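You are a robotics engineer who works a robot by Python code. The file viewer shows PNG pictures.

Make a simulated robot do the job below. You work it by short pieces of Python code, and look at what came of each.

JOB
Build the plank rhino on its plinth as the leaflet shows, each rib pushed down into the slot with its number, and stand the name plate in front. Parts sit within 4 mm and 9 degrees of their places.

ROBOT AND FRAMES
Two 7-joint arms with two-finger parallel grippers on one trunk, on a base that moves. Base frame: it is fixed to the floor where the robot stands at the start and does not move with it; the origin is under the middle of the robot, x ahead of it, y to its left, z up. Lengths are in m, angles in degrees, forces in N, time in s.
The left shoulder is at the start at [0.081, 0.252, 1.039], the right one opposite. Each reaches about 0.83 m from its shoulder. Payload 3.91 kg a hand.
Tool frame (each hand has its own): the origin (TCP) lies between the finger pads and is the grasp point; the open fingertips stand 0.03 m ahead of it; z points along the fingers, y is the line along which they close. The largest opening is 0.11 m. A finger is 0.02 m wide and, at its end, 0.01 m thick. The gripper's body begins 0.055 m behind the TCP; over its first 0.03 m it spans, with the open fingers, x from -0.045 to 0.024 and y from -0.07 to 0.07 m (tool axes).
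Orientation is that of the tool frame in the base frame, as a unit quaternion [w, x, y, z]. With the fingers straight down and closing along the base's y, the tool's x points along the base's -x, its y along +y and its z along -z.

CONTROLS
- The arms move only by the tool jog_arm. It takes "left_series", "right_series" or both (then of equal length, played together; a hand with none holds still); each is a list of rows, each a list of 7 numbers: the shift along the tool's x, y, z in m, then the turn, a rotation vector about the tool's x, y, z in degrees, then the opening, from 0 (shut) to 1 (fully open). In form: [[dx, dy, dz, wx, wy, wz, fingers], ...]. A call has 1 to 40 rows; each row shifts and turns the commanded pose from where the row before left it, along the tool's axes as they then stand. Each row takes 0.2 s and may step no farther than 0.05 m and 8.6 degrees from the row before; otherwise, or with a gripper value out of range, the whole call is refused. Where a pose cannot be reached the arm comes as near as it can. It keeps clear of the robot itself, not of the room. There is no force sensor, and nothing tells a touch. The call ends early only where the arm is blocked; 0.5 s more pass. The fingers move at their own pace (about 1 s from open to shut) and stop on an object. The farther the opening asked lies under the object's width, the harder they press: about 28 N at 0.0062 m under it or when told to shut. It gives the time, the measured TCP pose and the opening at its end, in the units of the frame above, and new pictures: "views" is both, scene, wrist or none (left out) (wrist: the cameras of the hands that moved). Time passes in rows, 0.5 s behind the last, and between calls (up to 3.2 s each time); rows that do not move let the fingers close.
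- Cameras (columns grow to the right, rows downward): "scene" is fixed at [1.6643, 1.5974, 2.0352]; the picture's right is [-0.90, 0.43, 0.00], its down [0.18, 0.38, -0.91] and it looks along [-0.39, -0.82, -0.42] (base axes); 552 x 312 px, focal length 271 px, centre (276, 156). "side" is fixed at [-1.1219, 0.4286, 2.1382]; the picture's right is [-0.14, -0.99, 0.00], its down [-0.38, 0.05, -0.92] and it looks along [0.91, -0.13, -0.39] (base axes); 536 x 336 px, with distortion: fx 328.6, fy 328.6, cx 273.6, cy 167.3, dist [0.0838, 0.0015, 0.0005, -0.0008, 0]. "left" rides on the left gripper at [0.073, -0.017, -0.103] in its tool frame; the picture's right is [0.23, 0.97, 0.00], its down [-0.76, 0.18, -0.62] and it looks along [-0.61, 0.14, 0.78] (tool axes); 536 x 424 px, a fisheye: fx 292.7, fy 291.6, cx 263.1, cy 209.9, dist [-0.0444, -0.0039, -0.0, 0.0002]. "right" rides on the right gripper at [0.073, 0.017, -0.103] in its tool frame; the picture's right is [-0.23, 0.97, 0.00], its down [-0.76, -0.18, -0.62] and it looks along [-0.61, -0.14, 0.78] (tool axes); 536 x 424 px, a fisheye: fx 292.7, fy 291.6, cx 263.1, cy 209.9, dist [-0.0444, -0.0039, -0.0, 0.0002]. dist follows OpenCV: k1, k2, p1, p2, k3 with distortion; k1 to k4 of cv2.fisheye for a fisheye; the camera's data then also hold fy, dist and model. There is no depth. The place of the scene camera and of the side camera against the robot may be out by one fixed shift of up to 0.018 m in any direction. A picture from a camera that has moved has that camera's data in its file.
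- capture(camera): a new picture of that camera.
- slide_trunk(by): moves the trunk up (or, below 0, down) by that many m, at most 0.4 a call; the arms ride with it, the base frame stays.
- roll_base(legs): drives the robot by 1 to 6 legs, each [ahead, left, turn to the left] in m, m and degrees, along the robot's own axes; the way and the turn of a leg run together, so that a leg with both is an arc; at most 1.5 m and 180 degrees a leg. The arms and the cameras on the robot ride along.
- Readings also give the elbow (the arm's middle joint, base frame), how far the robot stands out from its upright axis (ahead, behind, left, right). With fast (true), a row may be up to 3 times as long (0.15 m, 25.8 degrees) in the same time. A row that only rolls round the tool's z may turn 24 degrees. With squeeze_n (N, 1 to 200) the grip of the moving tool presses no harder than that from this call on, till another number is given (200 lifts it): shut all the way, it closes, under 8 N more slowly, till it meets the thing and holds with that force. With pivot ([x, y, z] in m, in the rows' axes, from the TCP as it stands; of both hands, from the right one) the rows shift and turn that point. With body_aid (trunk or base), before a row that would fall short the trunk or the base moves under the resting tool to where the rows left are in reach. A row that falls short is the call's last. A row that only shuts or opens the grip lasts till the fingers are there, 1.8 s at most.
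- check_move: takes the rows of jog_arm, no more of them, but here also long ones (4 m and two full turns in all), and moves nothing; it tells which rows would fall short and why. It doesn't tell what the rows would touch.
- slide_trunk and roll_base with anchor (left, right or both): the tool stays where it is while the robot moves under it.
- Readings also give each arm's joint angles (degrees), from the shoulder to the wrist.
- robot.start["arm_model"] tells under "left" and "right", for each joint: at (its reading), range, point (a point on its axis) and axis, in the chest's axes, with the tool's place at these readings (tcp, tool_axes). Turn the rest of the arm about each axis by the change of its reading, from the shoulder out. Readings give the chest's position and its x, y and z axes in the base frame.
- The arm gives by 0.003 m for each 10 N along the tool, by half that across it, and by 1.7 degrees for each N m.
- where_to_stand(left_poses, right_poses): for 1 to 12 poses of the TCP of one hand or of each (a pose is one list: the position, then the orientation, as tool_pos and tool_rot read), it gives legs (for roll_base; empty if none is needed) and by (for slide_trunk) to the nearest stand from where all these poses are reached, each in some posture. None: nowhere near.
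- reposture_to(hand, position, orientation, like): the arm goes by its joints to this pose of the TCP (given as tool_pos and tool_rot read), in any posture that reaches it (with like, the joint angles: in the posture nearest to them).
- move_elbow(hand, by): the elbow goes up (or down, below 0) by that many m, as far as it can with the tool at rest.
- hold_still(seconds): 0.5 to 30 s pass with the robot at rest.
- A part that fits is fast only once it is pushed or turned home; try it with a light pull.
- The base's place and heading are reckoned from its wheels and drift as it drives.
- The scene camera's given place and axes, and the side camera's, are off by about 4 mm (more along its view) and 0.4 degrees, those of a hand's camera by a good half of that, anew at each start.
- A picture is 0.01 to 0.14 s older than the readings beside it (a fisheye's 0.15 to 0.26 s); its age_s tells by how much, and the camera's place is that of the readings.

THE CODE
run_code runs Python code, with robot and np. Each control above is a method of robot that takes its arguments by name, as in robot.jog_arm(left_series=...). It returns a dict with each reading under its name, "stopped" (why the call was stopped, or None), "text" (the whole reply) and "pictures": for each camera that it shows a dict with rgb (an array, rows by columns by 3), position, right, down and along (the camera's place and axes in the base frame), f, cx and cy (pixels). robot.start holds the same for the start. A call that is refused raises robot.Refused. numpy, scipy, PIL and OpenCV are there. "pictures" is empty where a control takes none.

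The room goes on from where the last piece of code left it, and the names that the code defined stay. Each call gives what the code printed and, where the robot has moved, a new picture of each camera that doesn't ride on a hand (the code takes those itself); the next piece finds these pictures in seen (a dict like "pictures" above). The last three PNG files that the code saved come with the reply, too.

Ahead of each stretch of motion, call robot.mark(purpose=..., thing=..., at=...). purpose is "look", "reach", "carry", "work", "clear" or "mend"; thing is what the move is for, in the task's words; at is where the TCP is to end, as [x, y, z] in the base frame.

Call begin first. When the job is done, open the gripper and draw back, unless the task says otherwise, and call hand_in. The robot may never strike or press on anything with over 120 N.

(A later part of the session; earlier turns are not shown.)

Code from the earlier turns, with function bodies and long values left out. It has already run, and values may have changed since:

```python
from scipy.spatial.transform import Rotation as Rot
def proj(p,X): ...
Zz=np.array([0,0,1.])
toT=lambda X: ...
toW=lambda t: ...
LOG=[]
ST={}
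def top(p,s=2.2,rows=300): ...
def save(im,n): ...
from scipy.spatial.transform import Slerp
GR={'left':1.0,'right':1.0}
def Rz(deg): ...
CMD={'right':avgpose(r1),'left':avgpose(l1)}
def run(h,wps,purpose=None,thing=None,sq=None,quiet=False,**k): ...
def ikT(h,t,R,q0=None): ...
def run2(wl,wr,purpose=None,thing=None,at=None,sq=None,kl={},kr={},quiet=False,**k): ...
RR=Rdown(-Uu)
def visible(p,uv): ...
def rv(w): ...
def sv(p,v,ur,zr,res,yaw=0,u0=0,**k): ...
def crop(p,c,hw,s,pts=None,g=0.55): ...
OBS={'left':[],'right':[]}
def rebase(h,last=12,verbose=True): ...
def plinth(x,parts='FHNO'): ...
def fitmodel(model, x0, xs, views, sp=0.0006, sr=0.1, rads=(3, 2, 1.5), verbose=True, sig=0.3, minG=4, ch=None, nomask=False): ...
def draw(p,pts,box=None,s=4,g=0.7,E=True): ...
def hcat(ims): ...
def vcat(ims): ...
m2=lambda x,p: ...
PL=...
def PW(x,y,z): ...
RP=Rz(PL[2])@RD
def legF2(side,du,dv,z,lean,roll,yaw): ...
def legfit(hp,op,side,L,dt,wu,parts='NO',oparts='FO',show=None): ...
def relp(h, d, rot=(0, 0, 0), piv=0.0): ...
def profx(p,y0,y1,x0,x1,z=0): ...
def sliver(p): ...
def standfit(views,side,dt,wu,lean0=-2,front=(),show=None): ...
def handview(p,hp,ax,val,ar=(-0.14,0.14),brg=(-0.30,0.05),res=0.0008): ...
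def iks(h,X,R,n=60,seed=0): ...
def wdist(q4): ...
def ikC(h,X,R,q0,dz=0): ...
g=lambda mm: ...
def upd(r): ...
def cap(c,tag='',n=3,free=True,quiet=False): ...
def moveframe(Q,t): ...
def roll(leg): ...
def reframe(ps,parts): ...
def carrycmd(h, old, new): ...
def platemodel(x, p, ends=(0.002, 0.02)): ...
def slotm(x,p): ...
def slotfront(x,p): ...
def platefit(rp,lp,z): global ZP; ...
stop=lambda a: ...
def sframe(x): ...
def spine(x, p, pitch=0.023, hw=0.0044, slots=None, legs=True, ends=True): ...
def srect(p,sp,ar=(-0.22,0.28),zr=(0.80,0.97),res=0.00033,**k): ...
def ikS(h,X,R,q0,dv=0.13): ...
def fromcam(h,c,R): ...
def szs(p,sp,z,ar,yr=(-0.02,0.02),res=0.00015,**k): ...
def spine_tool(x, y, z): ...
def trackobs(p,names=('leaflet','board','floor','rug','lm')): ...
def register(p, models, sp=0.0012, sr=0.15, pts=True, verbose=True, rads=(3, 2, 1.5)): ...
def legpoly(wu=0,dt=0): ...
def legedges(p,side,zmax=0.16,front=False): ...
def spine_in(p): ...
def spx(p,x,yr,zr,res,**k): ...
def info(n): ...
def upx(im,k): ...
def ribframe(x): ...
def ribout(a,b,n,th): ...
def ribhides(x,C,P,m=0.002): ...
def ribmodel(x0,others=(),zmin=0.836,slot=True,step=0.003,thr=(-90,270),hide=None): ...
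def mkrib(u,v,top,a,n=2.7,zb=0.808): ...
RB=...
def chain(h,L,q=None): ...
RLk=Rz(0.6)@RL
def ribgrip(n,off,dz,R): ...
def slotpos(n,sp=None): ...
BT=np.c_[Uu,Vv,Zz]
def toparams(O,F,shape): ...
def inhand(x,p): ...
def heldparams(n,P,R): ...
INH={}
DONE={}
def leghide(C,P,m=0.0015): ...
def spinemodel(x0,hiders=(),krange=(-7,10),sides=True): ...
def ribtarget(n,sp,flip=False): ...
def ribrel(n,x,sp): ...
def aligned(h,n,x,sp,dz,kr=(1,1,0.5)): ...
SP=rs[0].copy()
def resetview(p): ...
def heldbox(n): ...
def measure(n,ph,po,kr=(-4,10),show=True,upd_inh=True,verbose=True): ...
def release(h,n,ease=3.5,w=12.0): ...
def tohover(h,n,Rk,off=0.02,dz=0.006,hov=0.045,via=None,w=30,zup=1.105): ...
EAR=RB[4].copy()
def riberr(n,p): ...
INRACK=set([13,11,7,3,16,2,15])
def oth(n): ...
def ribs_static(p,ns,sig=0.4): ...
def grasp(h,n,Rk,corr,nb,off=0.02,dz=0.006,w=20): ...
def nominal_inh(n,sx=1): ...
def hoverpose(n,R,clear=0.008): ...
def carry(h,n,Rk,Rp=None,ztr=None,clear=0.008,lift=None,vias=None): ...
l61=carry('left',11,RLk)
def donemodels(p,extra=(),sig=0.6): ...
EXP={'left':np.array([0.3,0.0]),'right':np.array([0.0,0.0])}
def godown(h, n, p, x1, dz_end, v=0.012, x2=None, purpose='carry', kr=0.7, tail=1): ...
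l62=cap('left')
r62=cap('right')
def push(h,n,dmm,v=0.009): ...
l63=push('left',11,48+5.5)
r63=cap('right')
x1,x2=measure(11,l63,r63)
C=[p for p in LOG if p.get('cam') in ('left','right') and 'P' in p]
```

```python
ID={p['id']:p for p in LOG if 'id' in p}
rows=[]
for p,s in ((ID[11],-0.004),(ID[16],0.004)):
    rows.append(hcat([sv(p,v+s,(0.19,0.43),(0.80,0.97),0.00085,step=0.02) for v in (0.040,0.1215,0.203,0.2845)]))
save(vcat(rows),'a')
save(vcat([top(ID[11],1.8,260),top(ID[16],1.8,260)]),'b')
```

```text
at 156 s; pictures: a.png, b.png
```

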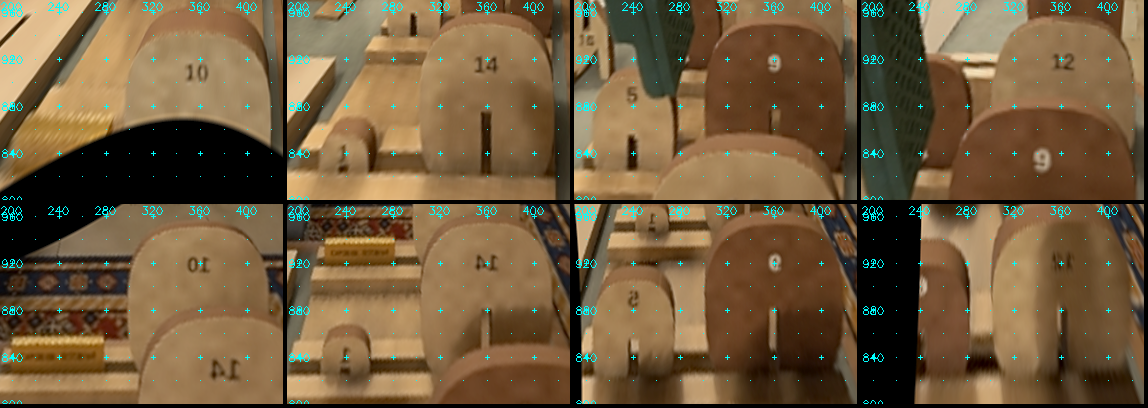

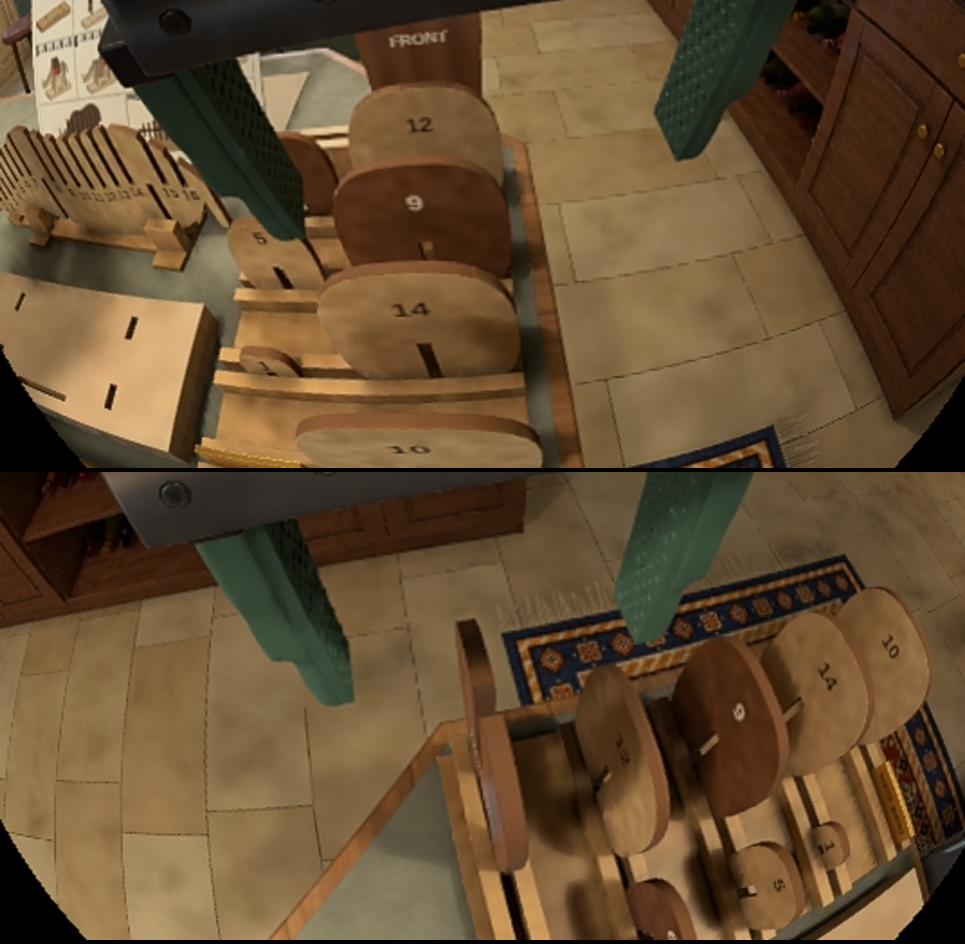

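```python
RB[10]=mkrib(0.358,0.038,0.949,0.060,2.79,0.807); RB[14]=mkrib(0.3587,0.120,0.952,0.056,2.79,0.807); RB[9]=mkrib(0.3595,0.202,0.951,0.0595,2.79,0.807); RB[12]=mkrib(0.3605,0.2838,0.951,0.060,2.79,0.807)
RB[1]=mkrib(0.238,0.1212,0.859,0.020,2.79,0.807); RB[5]=mkrib(0.239,0.203,0.908,0.035,2.79,0.807); RB[6]=mkrib(0.2395,0.285,0.924,0.042,2.79,0.807)
RR_=(10,14,9,12,1,5,6)
for n in RR_: RB[n][2]=-0.5
out=[]
for it in range(2):
  out=[]
  for n in RR_:
    o=[RB[k] for k in RR_ if k!=n]
    m=ribmodel(RB[n],o,zmin=0.834,step=0.003 if n>8 else 0.002)
    V=[ID[i] for i in (11,14,16,22,24,84,104) if visible(ID[i],proj(ID[i],ribframe(RB[n])[0]+Zz*RB[n][6]*0.8)).all()]
    r=fitmodel(m,RB[n],np.array([0.003,0.002,0.4,0.7,0.003,0.003,0.003,0.04,0]),V,rads=(3,2,1.5,1.5) if it==0 else (2,1.5),sp=0.0005,sr=0.08,verbose=False)
    RB[n]=r[0]
    if it: 
        print(n,[p['id'] for p in V],np.round(r[0],4),'top %.4f bot %.4f'%(r[0][4]+r[0][6],r[0][4]-r[0][6]))
        out.append(hcat([draw(p,m(RB[n],p)[0],s=1.8 if n>8 else 2.5) for p in V if len(m(RB[n],p)[0])>5]))
save(vcat(out),'a')
```

```text
10 [11, 16, 22, 84, 104] [ 0.3584  0.0381 -0.7563  0.276   0.8767  0.0605  0.072   2.7954  0.    ] top 0.9487 bot 0.8047
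14 [11, 14, 16, 22, 24, 84, 104] [ 0.3595  0.12   -0.6032 -0.0343  0.8775  0.057   0.0736  2.7793  0.    ] top 0.9511 bot 0.8040
9 [11, 14, 16, 22, 24, 84] [ 0.3609  0.2021 -0.7609 -0.2066  0.8776  0.06    0.0718  2.7764  0.    ] top 0.9495 bot 0.8058
12 [11, 14, 16, 22, 24, 84] [ 0.3617  0.2835 -0.6498  0.1229  0.8779  0.0609  0.0744  2.7632  0.    ] top 0.9524 bot 0.8035
1 [11, 16, 22, 24, 84, 104] [ 0.2384  0.1211 -0.388   0.4288  0.8306  0.0209  0.0271  2.7902  0.    ] top 0.8577 bot 0.8035
5 [11, 16, 22, 24, 84, 104] [ 0.2396  0.2026 -0.5164 -0.2459  0.8551  0.0348  0.0506  2.7841  0.    ] top 0.9057 bot 0.8045
6 [11, 22, 24, 84] [ 0.2407  0.2849 -0.8321  0.5013  0.8638  0.0406  0.0563  2.7918  0.    ] top 0.9201 bot 0.8075
at 156 s; pictures: a.png
```

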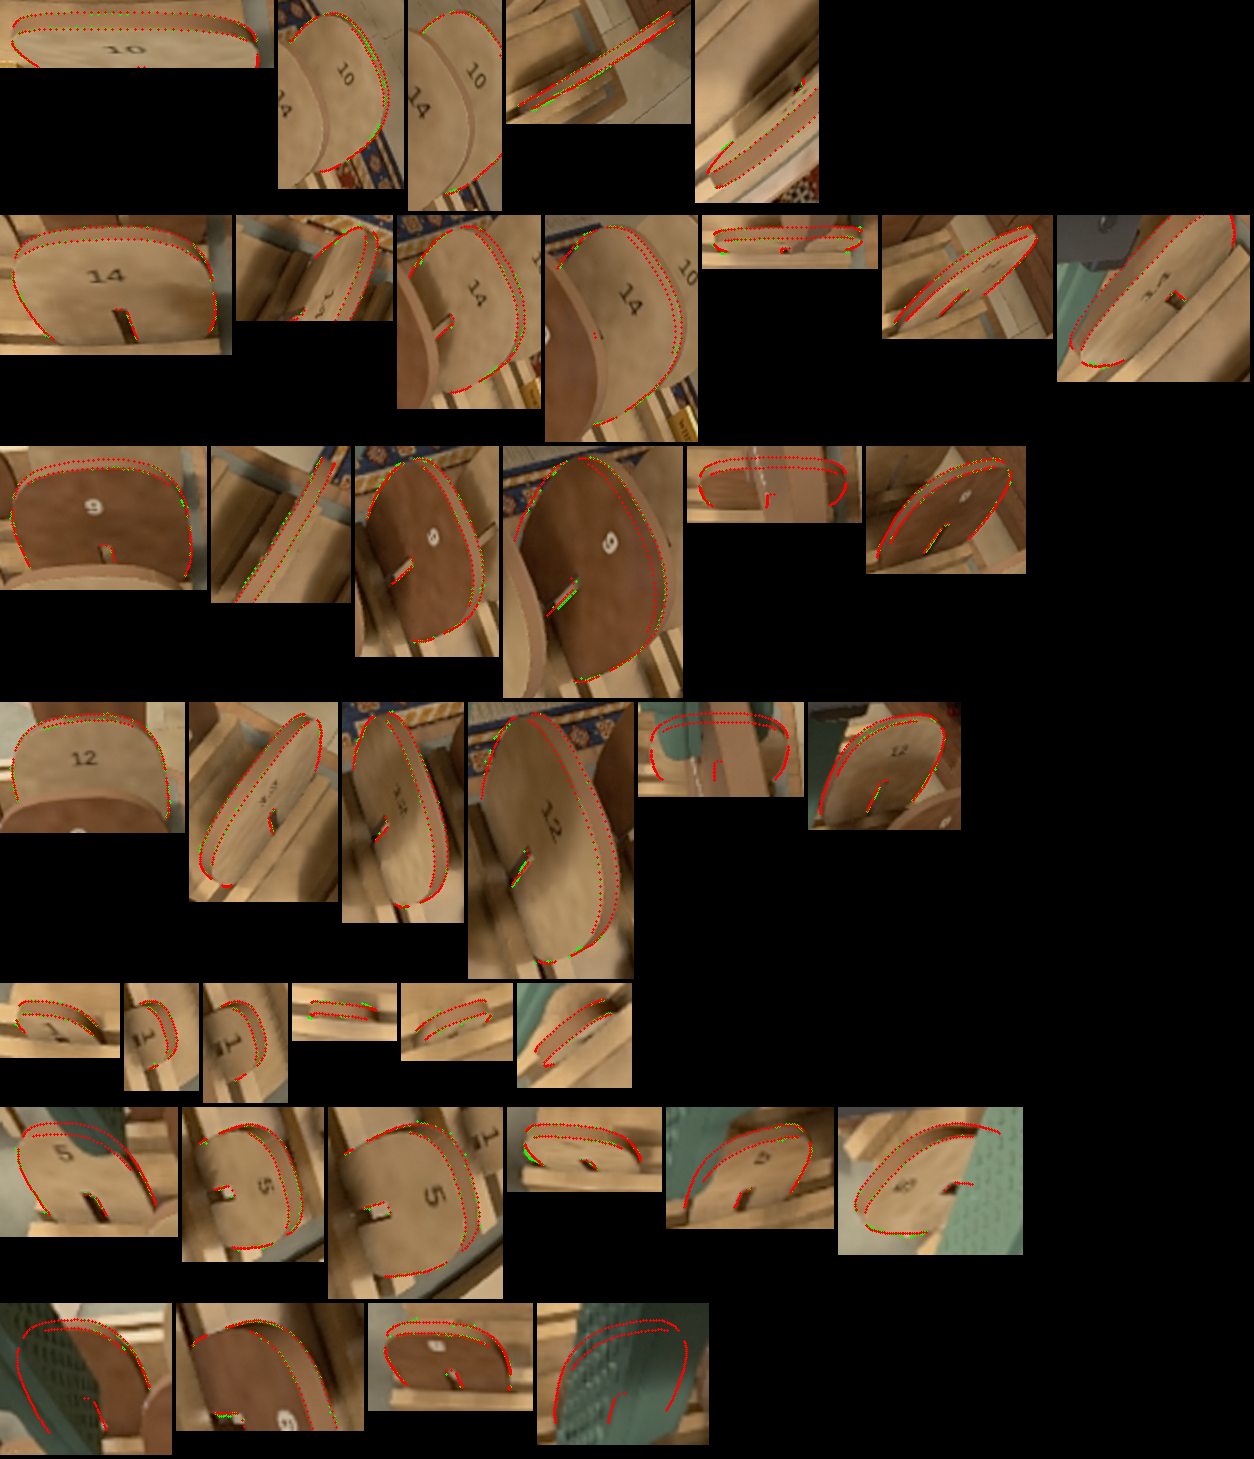

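```python
INRACK|=set(RR_)
def oth(n):
    side=RB[n][0]>0
    return [RB[k] for k in INRACK if k!=n and (RB[k][0]>0)==side]+([EAR] if (not side and 4 not in DONE and n!=4) else [])
def setdone(n,dz=-0.0013):
    DONE[n]=toparams(*ribtarget(n,SP),RB[n][5:8]); DONE[n][4]+=dz
release('left',11); setdone(11)
RRk=Rz(-0.65)@RR
def hoverwps(h,n,Rk,off=0.02,dz=0.006,hov=0.045,via=None,w=30,zup=1.105,ztop=1.06):
    G=ribgrip(n,off,dz,Rk); P,R=CMD[h]
    up_=np.r_[P[:2],zup]; top_=np.r_[G[:2],max(G[2]+hov+0.05,ztop)]
    Rm=Slerp([0,1],Rot.from_matrix([R,Rk]))(0.5).as_matrix()
    mid=np.r_[(up_[:2]+top_[:2])/2,zup+0.012]
    return [(up_,R,GR[h],0.02)]+([(mid,Rm,g(w),0.12)] if via is None else via)+[(top_,Rk,g(w),0.05),(G+Zz*hov,Rk,g(w))]
G9=ribgrip(9,0.02,0.006,RRk)
print(ikT('right',toT(G9)+[0,0,0.045],RRk))
wl=hoverwps('left',13,RLk)
wr=[(G9+Zz*0.11,RRk,g(40),0.05),(G9+Zz*0.045,RRk,g(30))]
run2(wl,wr,'reach','rib 9',at=G9+Zz*0.045,kl=dict(tail=2),kr=dict(tail=2))
l64=cap('left'); r64=cap('right')
register(r64,ribs_static(r64,(10,14,9,12)),pts=False,sp=0.003,sr=0.25,rads=(5,4,3,2,1.5))
print(toT(r64['P']),toT(CMD['right'][0]))
save(top(l64,2.0,260),'a'); save(draw(r64,np.concatenate([m[0] for m in ribs_static(r64,(10,14,9,12,5,1,6))]),s=2.2,E=False),'b')
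```

```text
left T=[0.0011 0.0854 1.0367] w=0.0120 q=[ 114    5 -100  112   96  -78  105] err(mm)=[-0.5 -1.5 -0.4] rot=[-0.1  -0.01 -0.2 ]
(array([ 95.,  70., -88., 109., -95.,  85., -50.]), np.float64(0.0), 30, array([ 0.51, -0.05,  1.22]))
Traceback (most recent call last):
  File "code142", line 19, in <module>
    run2(wl,wr,'reach','rib 9',at=G9+Zz*0.045,kl=dict(tail=2),kr=dict(tail=2))
    ~~~~^^^^^^^^^^^^^^^^^^^^^^^^^^^^^^^^^^^^^^^^^^^^^^^^^^^^^^^^^^^^^^^^^^^^^^
  File "code24", line 9, in run2
    if purpose: robot.mark(purpose=purpose,thing=thing,at=[float(x) for x in (wl if at=='left' else wr)[-1][0]])
                                                                                    ^^^^^^^^^^
ValueError: The truth value of an array with more than one element is ambiguous. Use a.any() or a.all()
at 157 s; pictures: scene, side
```

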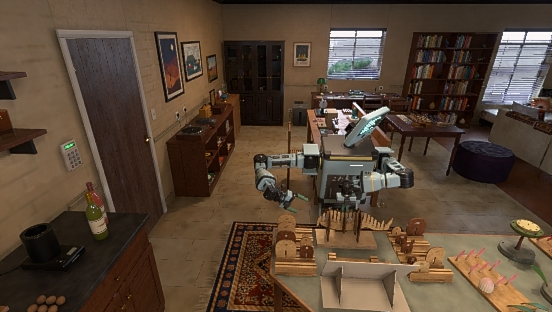

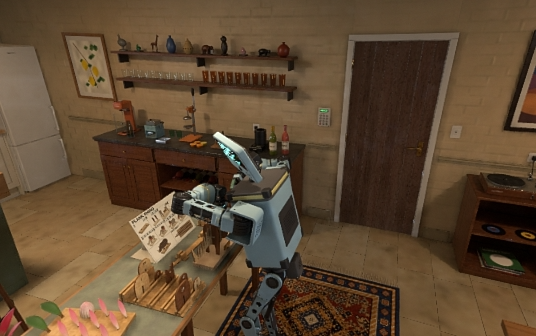

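```python
run2(wl,wr,'reach','rib 9',at='right',kl=dict(tail=2),kr=dict(tail=2))
l64=cap('left'); r64=cap('right')
register(r64,ribs_static(r64,(10,14,9,12)),pts=False,sp=0.003,sr=0.25,rads=(5,4,3,2,1.5))
print(toT(r64['P']),toT(CMD['right'][0]))
save(top(l64,2.0,260),'a'); save(draw(r64,np.concatenate([m[0] for m in ribs_static(r64,(10,14,9,12,5,1,6))]),s=2.2,E=False),'b')
```

```text
left T=[-0.4666  0.0499  1.0049] w=0.0289 q=[ 114   98 -108  136   84  -86  128] err(mm)=[-1.6 -2.3  2.5] rot=[-0.2   0.3   0.18]
right T=[0.3459 0.2019 1.0032] w=0.0302 q=[ 99  71 -91 110 -94  85 -50] err(mm)=[ 5.  -0.3  4. ] rot=[ 0.42 -0.25 -0.21]
 cap left 141 pose-cmd [-1.8 -1.5  1.8] [-0.09  0.17  0.16]
 cap right 142 pose-cmd [ 5.5 -0.4  4.5] [ 0.44 -0.23 -0.22]
  reg 142 right [138, 107, 149, 151] med 0.26 pts 0  [ 1.05  1.15 -1.61 -0.3   0.54 -0.09] sd [0.21 0.13 0.07]
[0.3467 0.2034 1.0021] [0.3409 0.2023 0.9992]
at 161 s; pictures: scene, side, a.png, b.png
```

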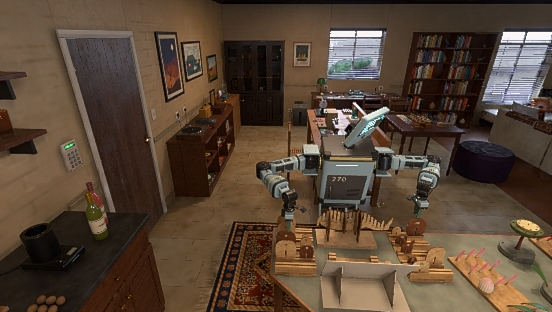

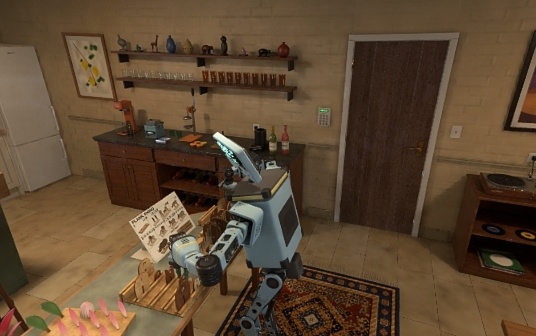

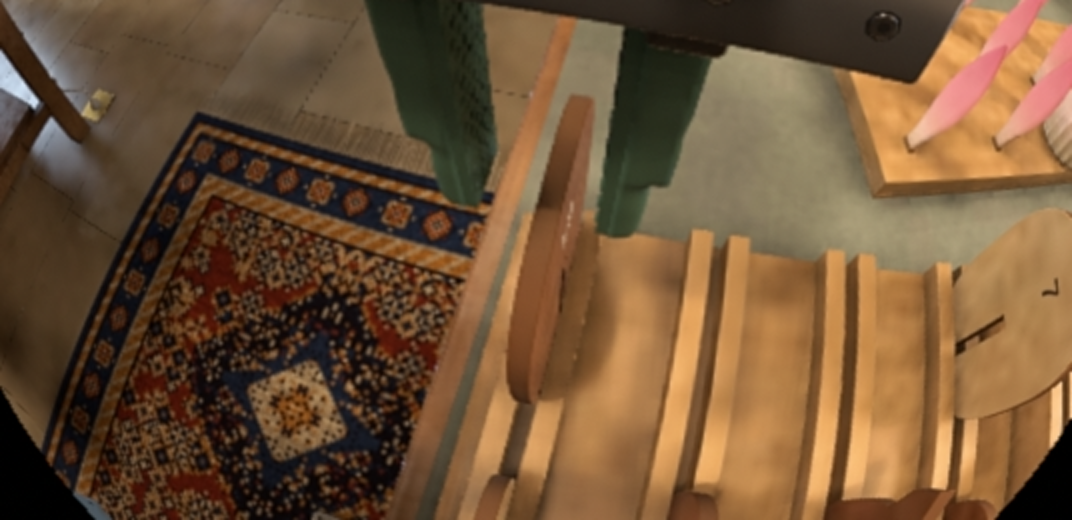

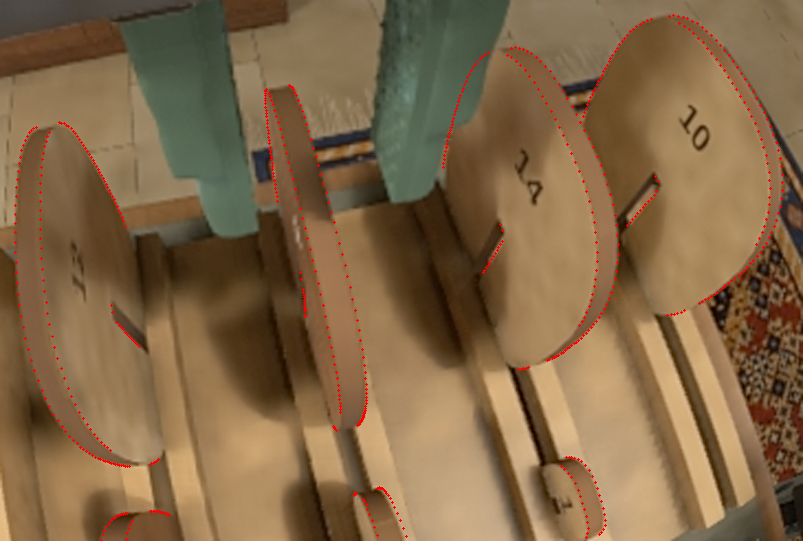

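```python
print(type(OBS),len(OBS['right']),len(OBS['left']))
c0=CMD['right'][0].copy()
rebase('right',last=3)
print(toT(CMD['right'][0]),toT(r64['P']),np.round(np.degrees(Rot.from_matrix(r64['R']@CMD['right'][1].T).as_rotvec())@BT,2))
for it in range(1):
    for n in (10,14,9,12):
        o=[RB[k] for k in RR_ if k!=n]
        m=ribmodel(RB[n],o,zmin=0.834)
        V=[ID[i] for i in (11,14,16,22,84,104) if visible(ID[i],proj(ID[i],ribframe(RB[n])[0]+Zz*RB[n][6]*0.8)).all()]+[r64]
        r=fitmodel(m,RB[n],np.array([0.003,0.002,0.4,0.7,0.003,0.003,0.003,0.04,0]),V,rads=(2,1.5),sp=0.0005,sr=0.08,verbose=False)
        RB[n]=r[0]; print(n,np.round(r[0],4))
register(r64,ribs_static(r64,(10,14,9,12)),pts=False,sp=0.003,sr=0.25)
print(np.round((r64['P']-CMD['right'][0])@BT*1000,1))
```

```text
<class 'dict'> 13 10
rebase right [ 3.34 -2.02  2.94] [ 0.28 -0.39 -0.15] res 3.8
[0.3452 0.2024 1.0027] [0.3467 0.2034 1.0021] [-0.52  0.3  -0.16]
10 [ 0.3585  0.038  -0.7486  0.3148  0.8771  0.0604  0.0717  2.8085  0.    ]
14 [ 0.3597  0.1198 -0.7246  0.033   0.8778  0.057   0.0737  2.7807  0.    ]
9 [ 0.3612  0.2022 -0.7954  0.1281  0.8776  0.06    0.0719  2.7617  0.    ]
12 [ 0.3619  0.284  -0.7129  0.1496  0.8776  0.0611  0.0743  2.7621  0.    ]
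  reg 142 right [140, 107, 149, 155] med 0.21 pts 0  [ 0.8   0.83 -0.76 -0.1   0.39 -0.06] sd [0.2  0.12 0.07]
[1.5 0.6 0.3]
at 161 s; pictures: none, as the robot has not moved
```

```python
r65=grasp('right',9,RRk,(1.2,0.6,-0.7),(10,14,12),dz=0.010)
```

```text
right T=[0.339  0.2017 0.9585] w=0.0073 q=[ 94  69 -92 108 -97  80 -50] err(mm)=[-0.9 -0.1 -0.5] rot=[-0.03  0.11 -0.21]
 cap right 143 pose-cmd [-1.  -0.4 -0.1] [-0.03  0.14 -0.21]
  reg 143 right [96, 125, 131] med 0.18 pts 0  [ 1.08  0.63 -0.19 -0.1   0.35 -0.01] sd [0.12 0.09 0.08]
P [0.3396 0.2025 0.9587] plan [0.3412 0.2024 0.9583]
  view 143 right 59 / 151 med 0.17 [ 0. -0.  0. -0. -0. -0.]
shift [-0.0017  0.0007  1.2103  1.0725 -0.0002] INH [-20.7   1.8  81.4] [-1.23 -0.13 -1.28]
at 163 s; pictures: scene, side, a.png
```

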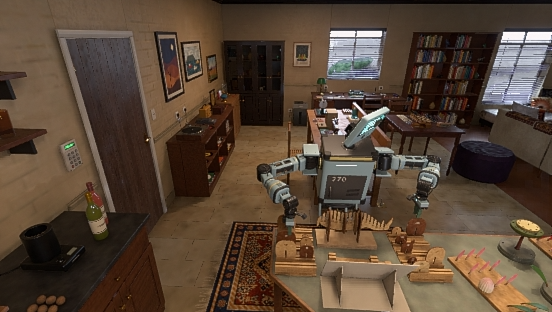

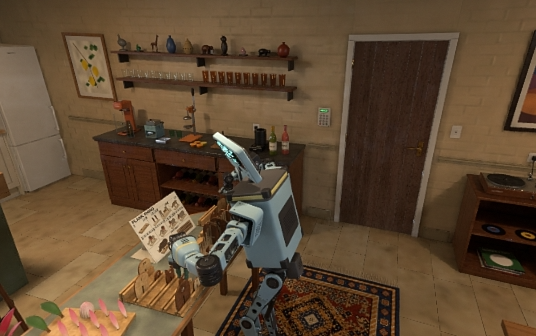

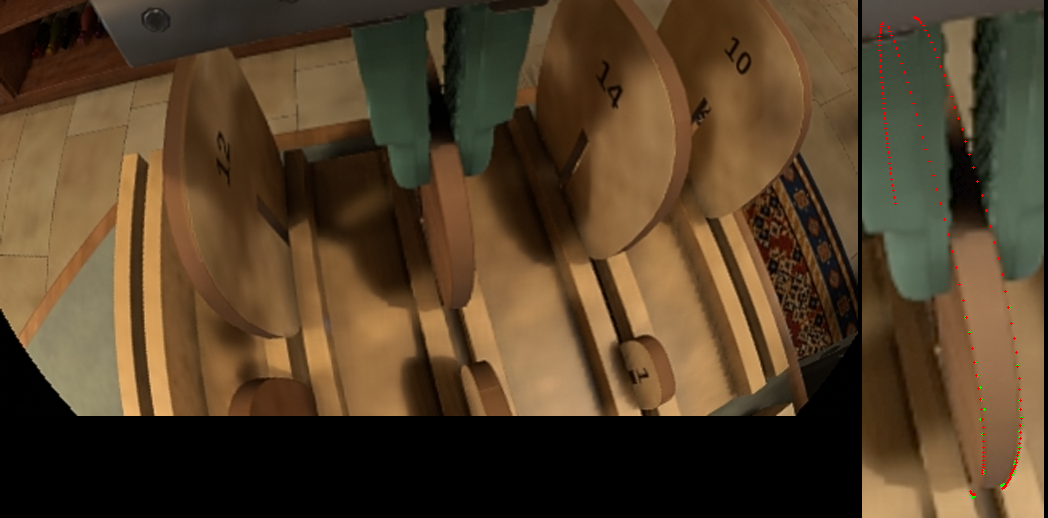

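```python
nominal_inh(9); INH[9][0][1]=0.0; INH[9][0][0]=-0.0213
r66=carry('right',9,RRk)
def measure(n,ph,po=None,kr=(-4,10),show=True,verbose=True,sx=0.001):
    hid=list(DONE.values())
    resetview(ph); xh=heldparams(n,ph['P'],ph['R'])
    m=ribmodel(xh,(),zmin=0,slot=False,step=0.002,hide=lambda p,P:leghide(p['position'],P))
    r=fitmodel(m,xh,np.array([0.0007,sx,0.2,0.3,0.0003,0,0,0,0]),[ph],sp=1e-5,sr=1e-3,verbose=False)
    ih=inhand(r[0],ph)
    ph['held']=heldbox(n)
    sm=spinemodel(SP,hid+[xh],krange=kr)
    register(ph,[sm(SP,ph)+(0.4,False),plinth(PL,'O')+(1.0,False)]+donemodels(ph,[xh],1.0),pts=False,sp=0.002,sr=0.15,rads=(3,2,1.5),verbose=verbose)
    ph.pop('held')
    x1=toparams(ph['P']+ph['R']@ih[0],ph['R']@ih[1],RB[n][5:8])
    d1,e1=ribrel(n,x1,SP); print('in hand',np.round(ih[0]*1000,1),np.round(np.degrees(Rot.from_matrix(ih[1]@np.diag([1,-1,-1])).as_rotvec()),2),'sd x %.2f'%(r[1][1]*1000)); print('hand cam REL',d1.round(2),e1.round(2),'err',riberr(n,ph))
    if show:
        dm=donemodels(ph,[xh],1.0)
        save(draw(ph,np.concatenate([m(x1,ph)[0],sm(SP,ph)[0]]+[d[0] for d in dm]),s=3),'a')
    return x1
x1=measure(9,r66)
save(crop(r66,(268,120),60,7),'b')
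```

```text
right T=[-0.0442  0.0847  1.1941] w=0.0073 q=[123  14 -81 112 -67  95 -78] err(mm)=[ 0.1 -2.5  0.5] rot=[-0.16 -0.04  0.06]
 cap right 144 pose-cmd [-0.2 -1.8  1.1] [-0.23 -0.05  0.08]
  reg 144 right [311, 81, 69, 66] med 0.26 pts 0  [ 0.54  1.97 -1.11 -0.13  0.09  0.22] sd [0.23 0.23 0.18]
in hand [-21.8  -0.8  81.3] [0.24 0.   0.07] sd x 0.08
hand cam REL [  0.1    0.53 147.87] [-0.54 -0.26 -0.13] err (array([-0.7, -0.4, -0.1]), array([-0.39, -0.03,  0.3 ]))
at 167 s; pictures: scene, side, a.png, b.png
```

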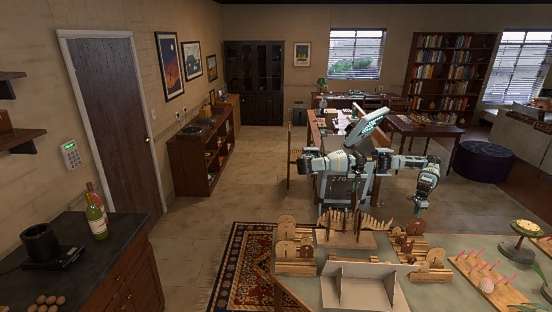

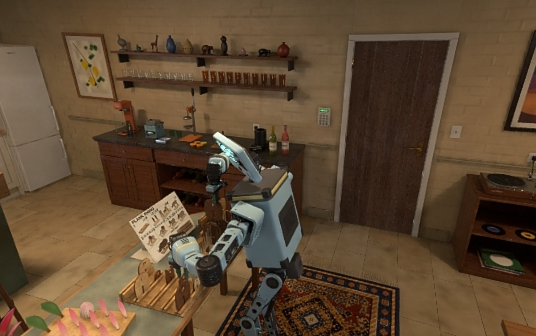

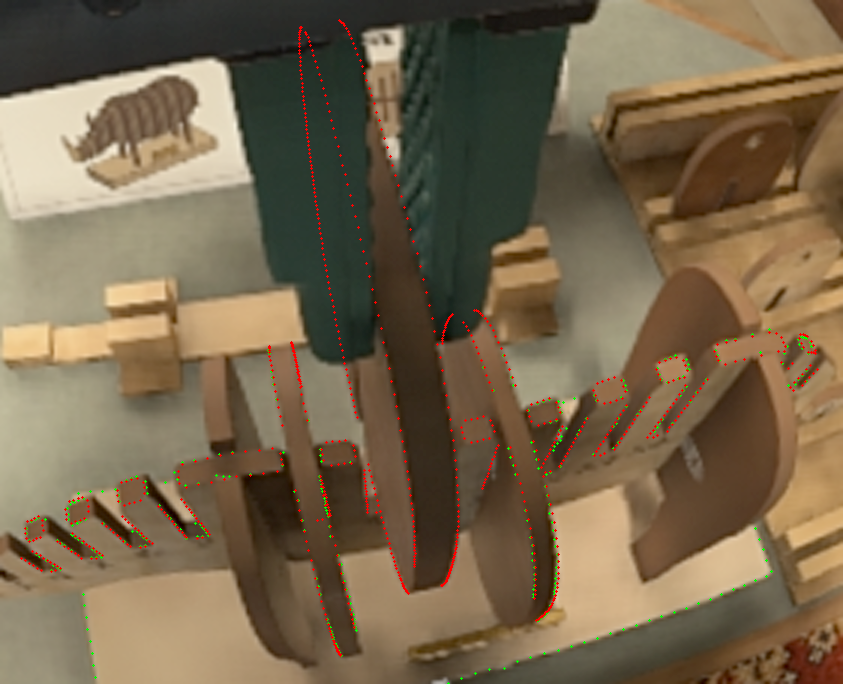

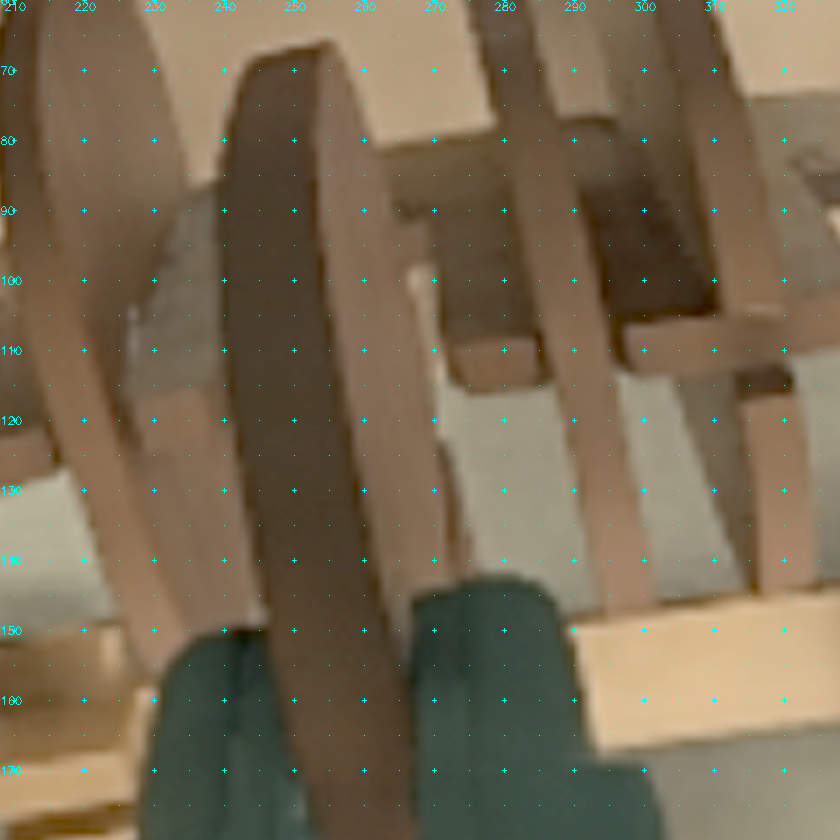

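```python
EXP['right']=np.array([-0.4,0.1])
godown('right',9,r66,x1,0.048)
r67=cap('right')
x1=measure(9,r67)
```

```text
corr [-0.4  -1.03] from dz 148.0
right T=[-0.045   0.0855  1.0924] w=0.0073 q=[114  14 -90 119 -80  87 -75] err(mm)=[-0.6 -0.4 -1.1] rot=[0.05 0.1  0.06]
 cap right 145 pose-cmd [-0.4 -1.  -0.7] [-0.06  0.09  0.03]
  reg 145 right [250, 66, 60, 58] med 0.30 pts 0  [1.01 0.86 0.13 0.09 0.37 0.29] sd [0.1  0.12 0.09]
in hand [-21.8  -0.8  81.3] [ 0.32 -0.    0.02] sd x 0.08
hand cam REL [-0.24 -0.16 47.46] [ 0.07  0.33 -0.02] err (array([-0.6,  0. , -0.6]), array([-0.15,  0.45,  0.32]))
at 170 s; pictures: scene, side, a.png
```

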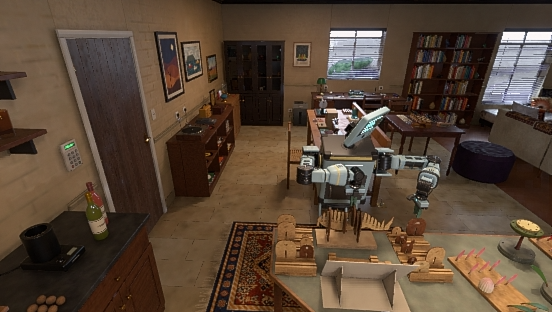

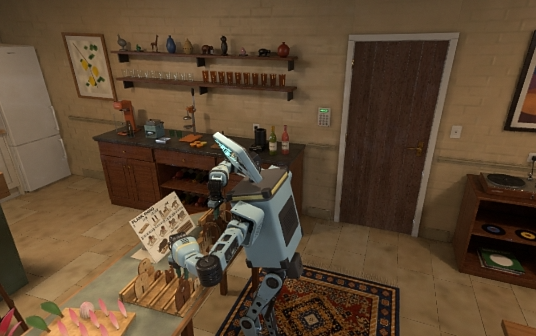

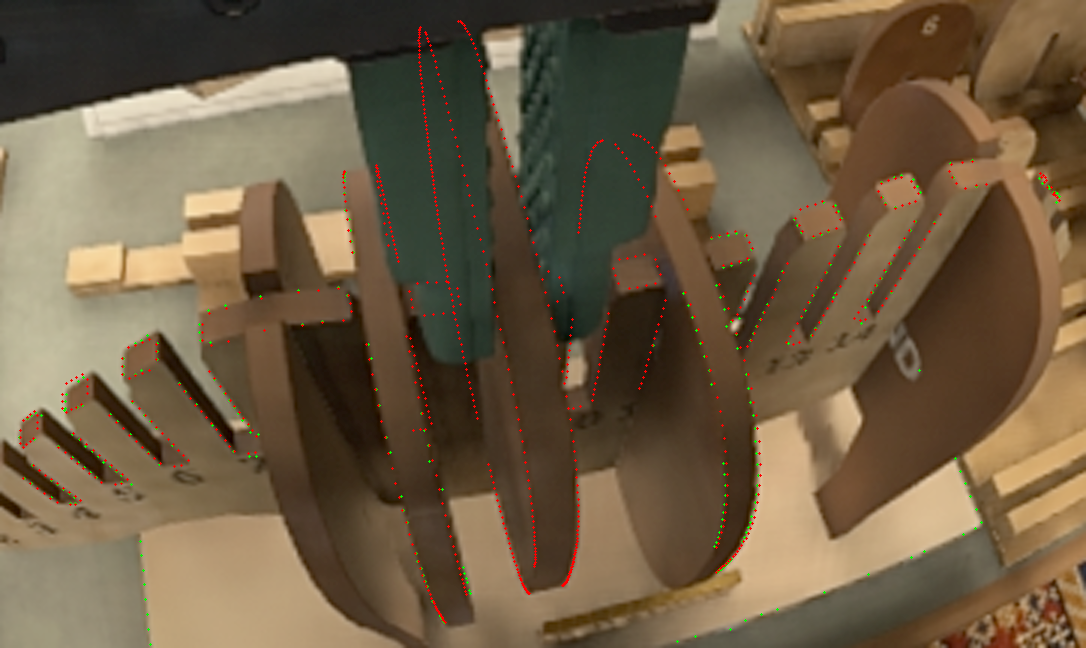

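```python
r68=push('right',9,47.5+5.3)
x1=measure(9,r68)
```

```text
right T=[-0.0452  0.0855  1.0436] w=0.0073 q=[110  14 -95 119 -88  84 -74] err(mm)=[-0.7 -0.4  2.9] rot=[0.07 0.35 0.01]
 cap right 146 pose-cmd [-1.1  0.   3.9] [ 0.09  0.3  -0.03]
  reg 146 right [222, 52, 47, 55] med 0.26 pts 0  [ 1.31  0.01 -1.3   0.01  0.26  0.37] sd [0.06 0.07 0.07]
in hand [-21.7  -0.9  81.3] [ 0.38 -0.    0.13] sd x 0.08
hand cam REL [-0.33  0.25 -2.11] [ 0.2   0.35 -0.1 ] err (array([-0.9,  0.6,  2.6]), array([-0.03,  0.53,  0.34]))
at 172 s; pictures: scene, side, a.png
```

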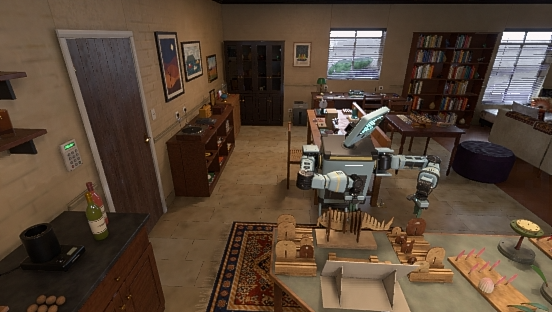

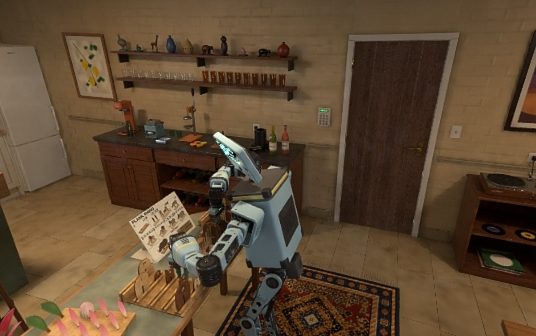

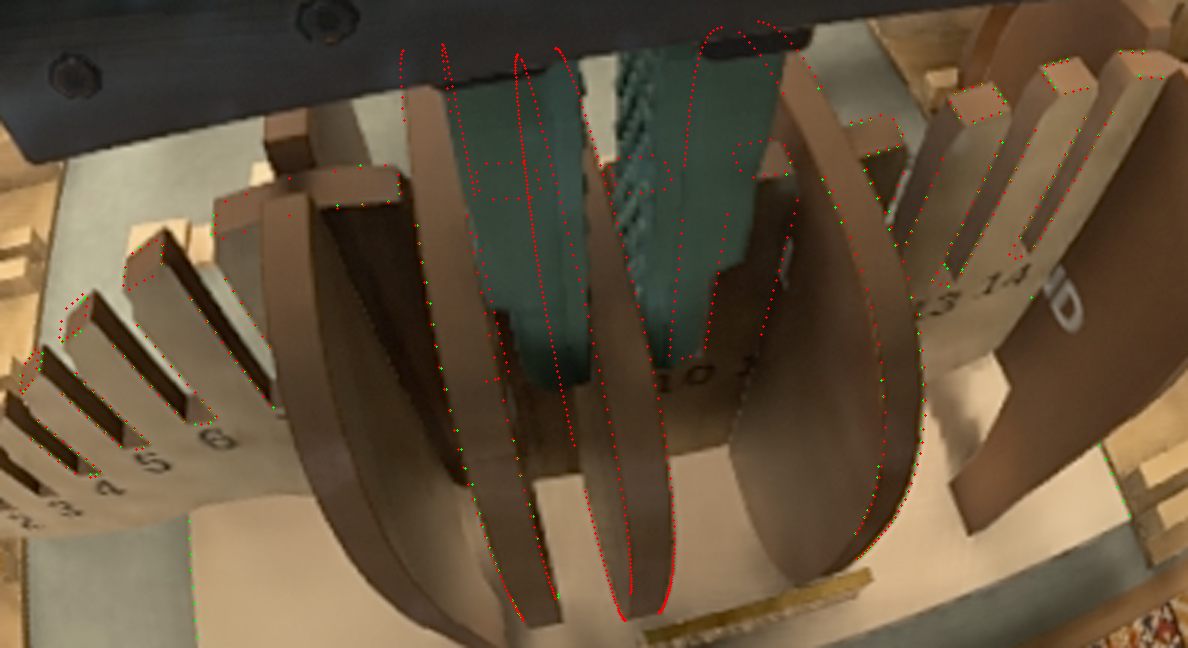

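```python
G10=toT(ribgrip(10,0.02,0.007,RRk))
chain('right',[([0.15,0.06,1.117],Rz(-45)@RP,'mid')]+[(G10+[0,0,dz],RRk,'z') for dz in (0.11,0.08,0.045,0,0.045,0.1,0.18)]+[([0.25,0.05,1.2],Rz(30)@RRk,'c')])
```

```text
mid [0.15  0.06  1.117] (array([122.,  53., -92., 141., -74.,  89., -46.]), np.float64(0.0), 3, array([0.46, 0.02, 1.3 ]))
z [0.338 0.038 1.065] (array([ 89.,  95., -71., 142., -86.,  92., -42.]), np.float64(0.0), 2, array([ 0.54, -0.19,  1.24]))
z [0.338 0.038 1.035] (array([ 72.,  96., -62., 142., -91.,  85., -42.]), np.float64(0.0), 2, array([ 0.54, -0.19,  1.25]))
z [0.338 0.038 1.   ] (array([ 59.,  95., -58., 141., -97.,  80., -41.]), np.float64(0.0), 3, array([ 0.54, -0.19,  1.25]))
z [0.338 0.038 0.955] (array([  50.,   93.,  -58.,  139., -106.,   74.,  -40.]), np.float64(0.0), 5, array([ 0.54, -0.17,  1.24]))
z [0.338 0.038 1.   ] (array([ 47.,  96., -46., 141., -97.,  78., -41.]), np.float64(0.0), 3, array([ 0.54, -0.18,  1.26]))
z [0.338 0.038 1.055] (array([ 34., 104., -24., 142., -85.,  78., -43.]), np.float64(0.0), 2, array([ 0.54, -0.19,  1.31]))
z [0.338 0.038 1.135] (array([ 32., 118., -11., 139., -66.,  76., -51.]), np.float64(0.0), 5, array([ 0.51, -0.21,  1.39]))
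c [0.25 0.05 1.2 ] (array([  8., 122.,  30., 137., -52.,  81., -65.]), np.float64(0.0), 7, array([ 0.48, -0.15,  1.42]))
at 172 s; pictures: none, as the robot has not moved
```

```python
release('right',9,ease=3.0); setdone(9)
G=ribgrip(10,0.0195,0.007,RRk); P,R=CMD['right']
wp=[(np.r_[P[:2],1.105],R,GR['right'],0.02),(toW([0.15,0.105,1.117]),Rz(-45)@RP,g(30),0.12),(toW([0.335,0.075,1.07]),RRk,g(30),0.04),(G+Zz*0.058,RRk,g(30),0.01),(G+Zz*0.042,RRk,g(30))]
run('right',wp,'reach','rib 10',tail=2)
r69=cap('right')
register(r69,ribs_static(r69,(10,14,12,1,5)),pts=False,sp=0.002,sr=0.25,rads=(4,3,2,1.5))
print(np.round((r69['P']-CMD['right'][0])@BT*1000,1))
save(top(r69,2.0,260),'a')
```

```text
right T=[-0.0458  0.0852  1.0439] w=0.0120 q=[110  14 -95 120 -87  84 -74] err(mm)=[-1.3 -0.7  0.2] rot=[0.01 0.25 0.01]
right T=[0.3381 0.0377 0.9977] w=0.0298 q=[ 104   94 -102  141  -99   83  -42] err(mm)=[-0.9 -0.5  1. ] rot=[-0.08 -0.14  0.15]
 cap right 147 pose-cmd [-0.8 -0.1  1.5] [-0.09 -0.16  0.09]
  reg 147 right [76, 154, 59, 0, 27] med 0.19 pts 0  [-0.68  0.51 -1.34  0.05 -0.12 -0.12] sd [0.2  0.1  0.11]
[-1.7 -0.   0.2]
at 177 s; pictures: scene, side, a.png
```

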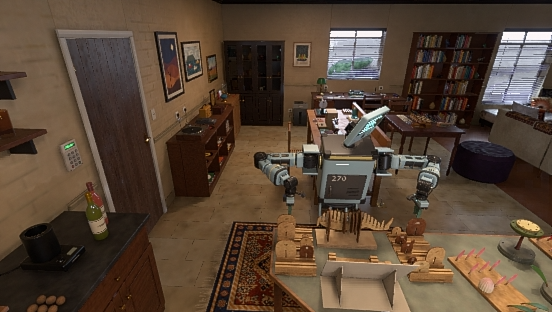

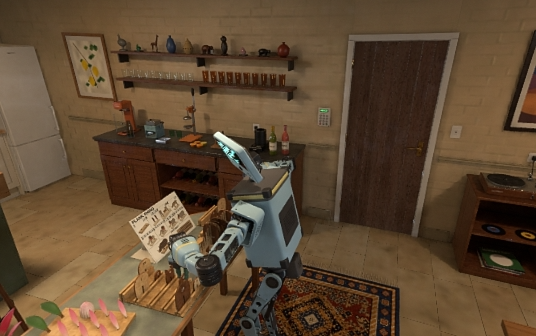

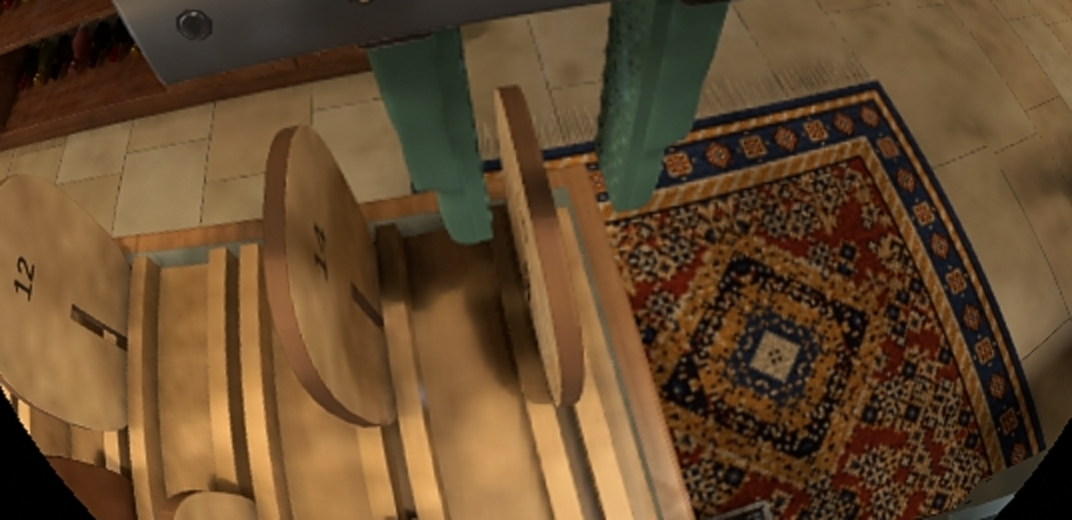

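```python
r70=grasp('right',10,RRk,(-0.8,0.2,-0.5),(14,12,5),off=0.0195,dz=0.007)
assert 0.0065<ST['right_grip_width']<0.0088
nominal_inh(10); INH[10][0][1]=-0.0007
def carry2(h,n,wps,Rp=None,clear=0.008,ztr=None):
    Rp=RP if Rp is None else Rp
    H,dz=hoverpose(n,Rp,clear)
    ztr=max(1.046+0.022+INH[n][0][2]+RB[n][6],H[2]+0.025) if ztr is None else ztr
    run(h,wps+[(np.r_[H[:2],ztr],Rp,0.0,0.02),(H,Rp,0.0)],'carry','rib %d'%n,tail=2)
    return cap(h)
P=CMD['right'][0]
# neighbours 9 and 11 stand 15 mm to each side: hover with the rib's foot just above their tops
r71=carry2('right',10,[(P+Zz*0.045,RRk,0.0,0.012),(toW([0.338,0.068,1.07]),RRk,0.0,0.04),(toW([0.33,0.085,1.15]),RRk,0.0,0.04),(toW([0.24,0.095,1.208]),Rz(30)@RRk,0.0,0.06),(toW([0.10,0.09,1.22]),Rz(78)@RRk,0.0,0.08)],clear=0.014)
x1=measure(10,r71)
```

```text
right T=[0.3389 0.0386 0.9545] w=0.0069 q=[  98   92 -106  139 -106   76  -41] err(mm)=[-0.9  0.6 -0.7] rot=[-0.19 -0.17  0.15]
 cap right 148 pose-cmd [-1.   1.   0.3] [-0.16 -0.14  0.09]
  reg 148 right [129, 42, 17] med 0.13 pts 0  [ 0.14 -0.38 -1.92 -0.03  0.08 -0.26] sd [0.19 0.1  0.17]
P [0.3391 0.0387 0.9536] plan [0.339  0.0382 0.9547]
  view 148 right 59 / 149 med 0.09 [ 0. -0. -0.  0.  0.  0.]
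shift [-0.0004 -0.0001 -0.0864 -0.5779  0.0004] INH [-19.1  -0.6  78.1] [0.1  0.14 0.27]
right T=[-0.021   0.0901  1.1913] w=0.0069 q=[123  18 -82 115 -67  94 -80] err(mm)=[ 1.1  0.8 -0.4] rot=[-0.08  0.31 -0.04]
 cap right 149 pose-cmd [ 0.7  0.3 -0.1] [-0.17  0.34  0.01]
  reg 149 right [290, 75, 29, 38, 75] med 0.25 pts 0  [ 0.99  1.2  -0.5  -0.06  0.2   0.39] sd [0.23 0.23 0.18]
in hand [-19.   -0.6  78.2] [ 0.25 -0.    0.05] sd x 0.09
hand cam REL [  0.23   1.67 151.51] [-0.48  0.25 -0.02] err (array([ 0.2,  1.4, -0.7]), array([-0.32,  0.48,  0.4 ]))
at 183 s; pictures: scene, side, a.png
```

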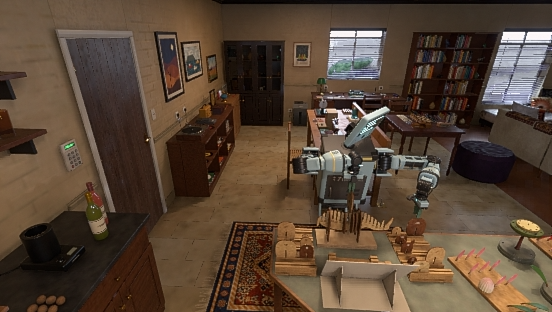

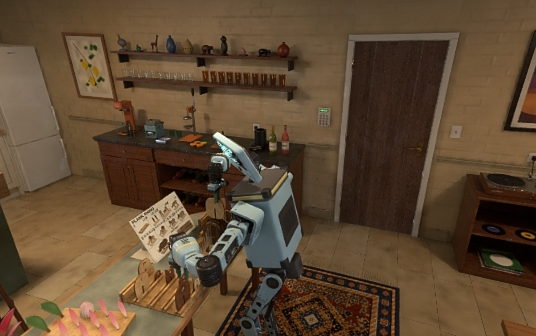

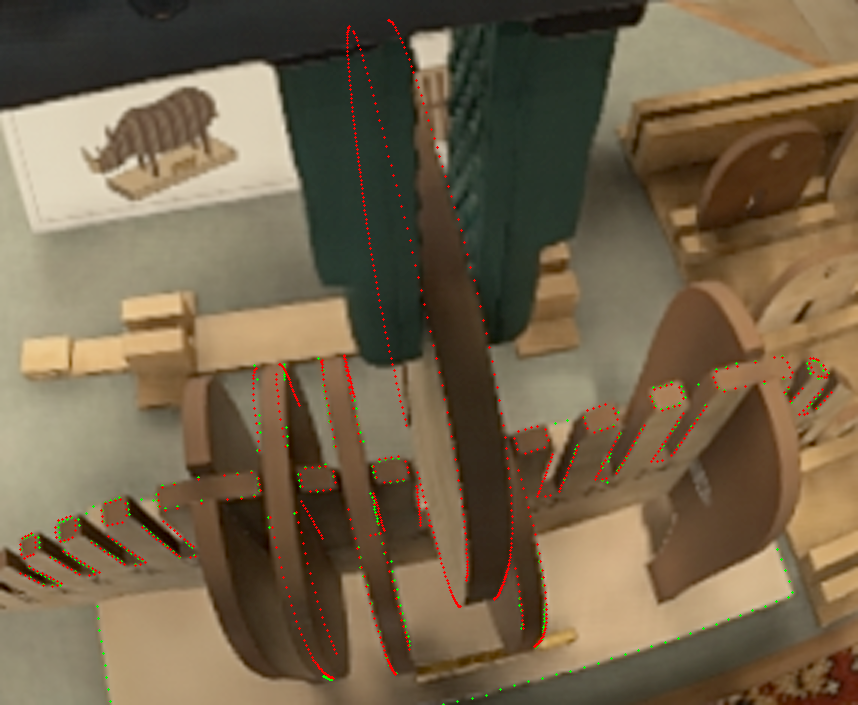

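```python
EXP['right']=np.array([-0.3,0.5])
godown('right',10,r71,x1,0.048)
r72=cap('right')
x1=measure(10,r72)
```

```text
corr [ 0.27 -0.77] from dz 152.2
right T=[-0.0217  0.0874  1.0884] w=0.0069 q=[115  18 -91 122 -80  86 -76] err(mm)=[ 0.3 -0.9  1. ] rot=[-0.2  -0.04  0.11]
 cap right 150 pose-cmd [-0.9 -0.2  1.8] [-0.2  -0.01  0.07]
  reg 150 right [267, 58, 7, 47, 72] med 0.25 pts 0  [ 1.23  0.66 -0.3   0.07  0.13  0.27] sd [0.09 0.1  0.09]
in hand [-19.2  -0.7  78.2] [ 0.36 -0.   -0.06] sd x 0.08
hand cam REL [-0.1   0.34 49.38] [-0.01 -0.38  0.04] err (array([-0.4,  0.7,  1.4]), array([-0.2 ,  0.14,  0.34]))
at 186 s; pictures: scene, side, a.png
```

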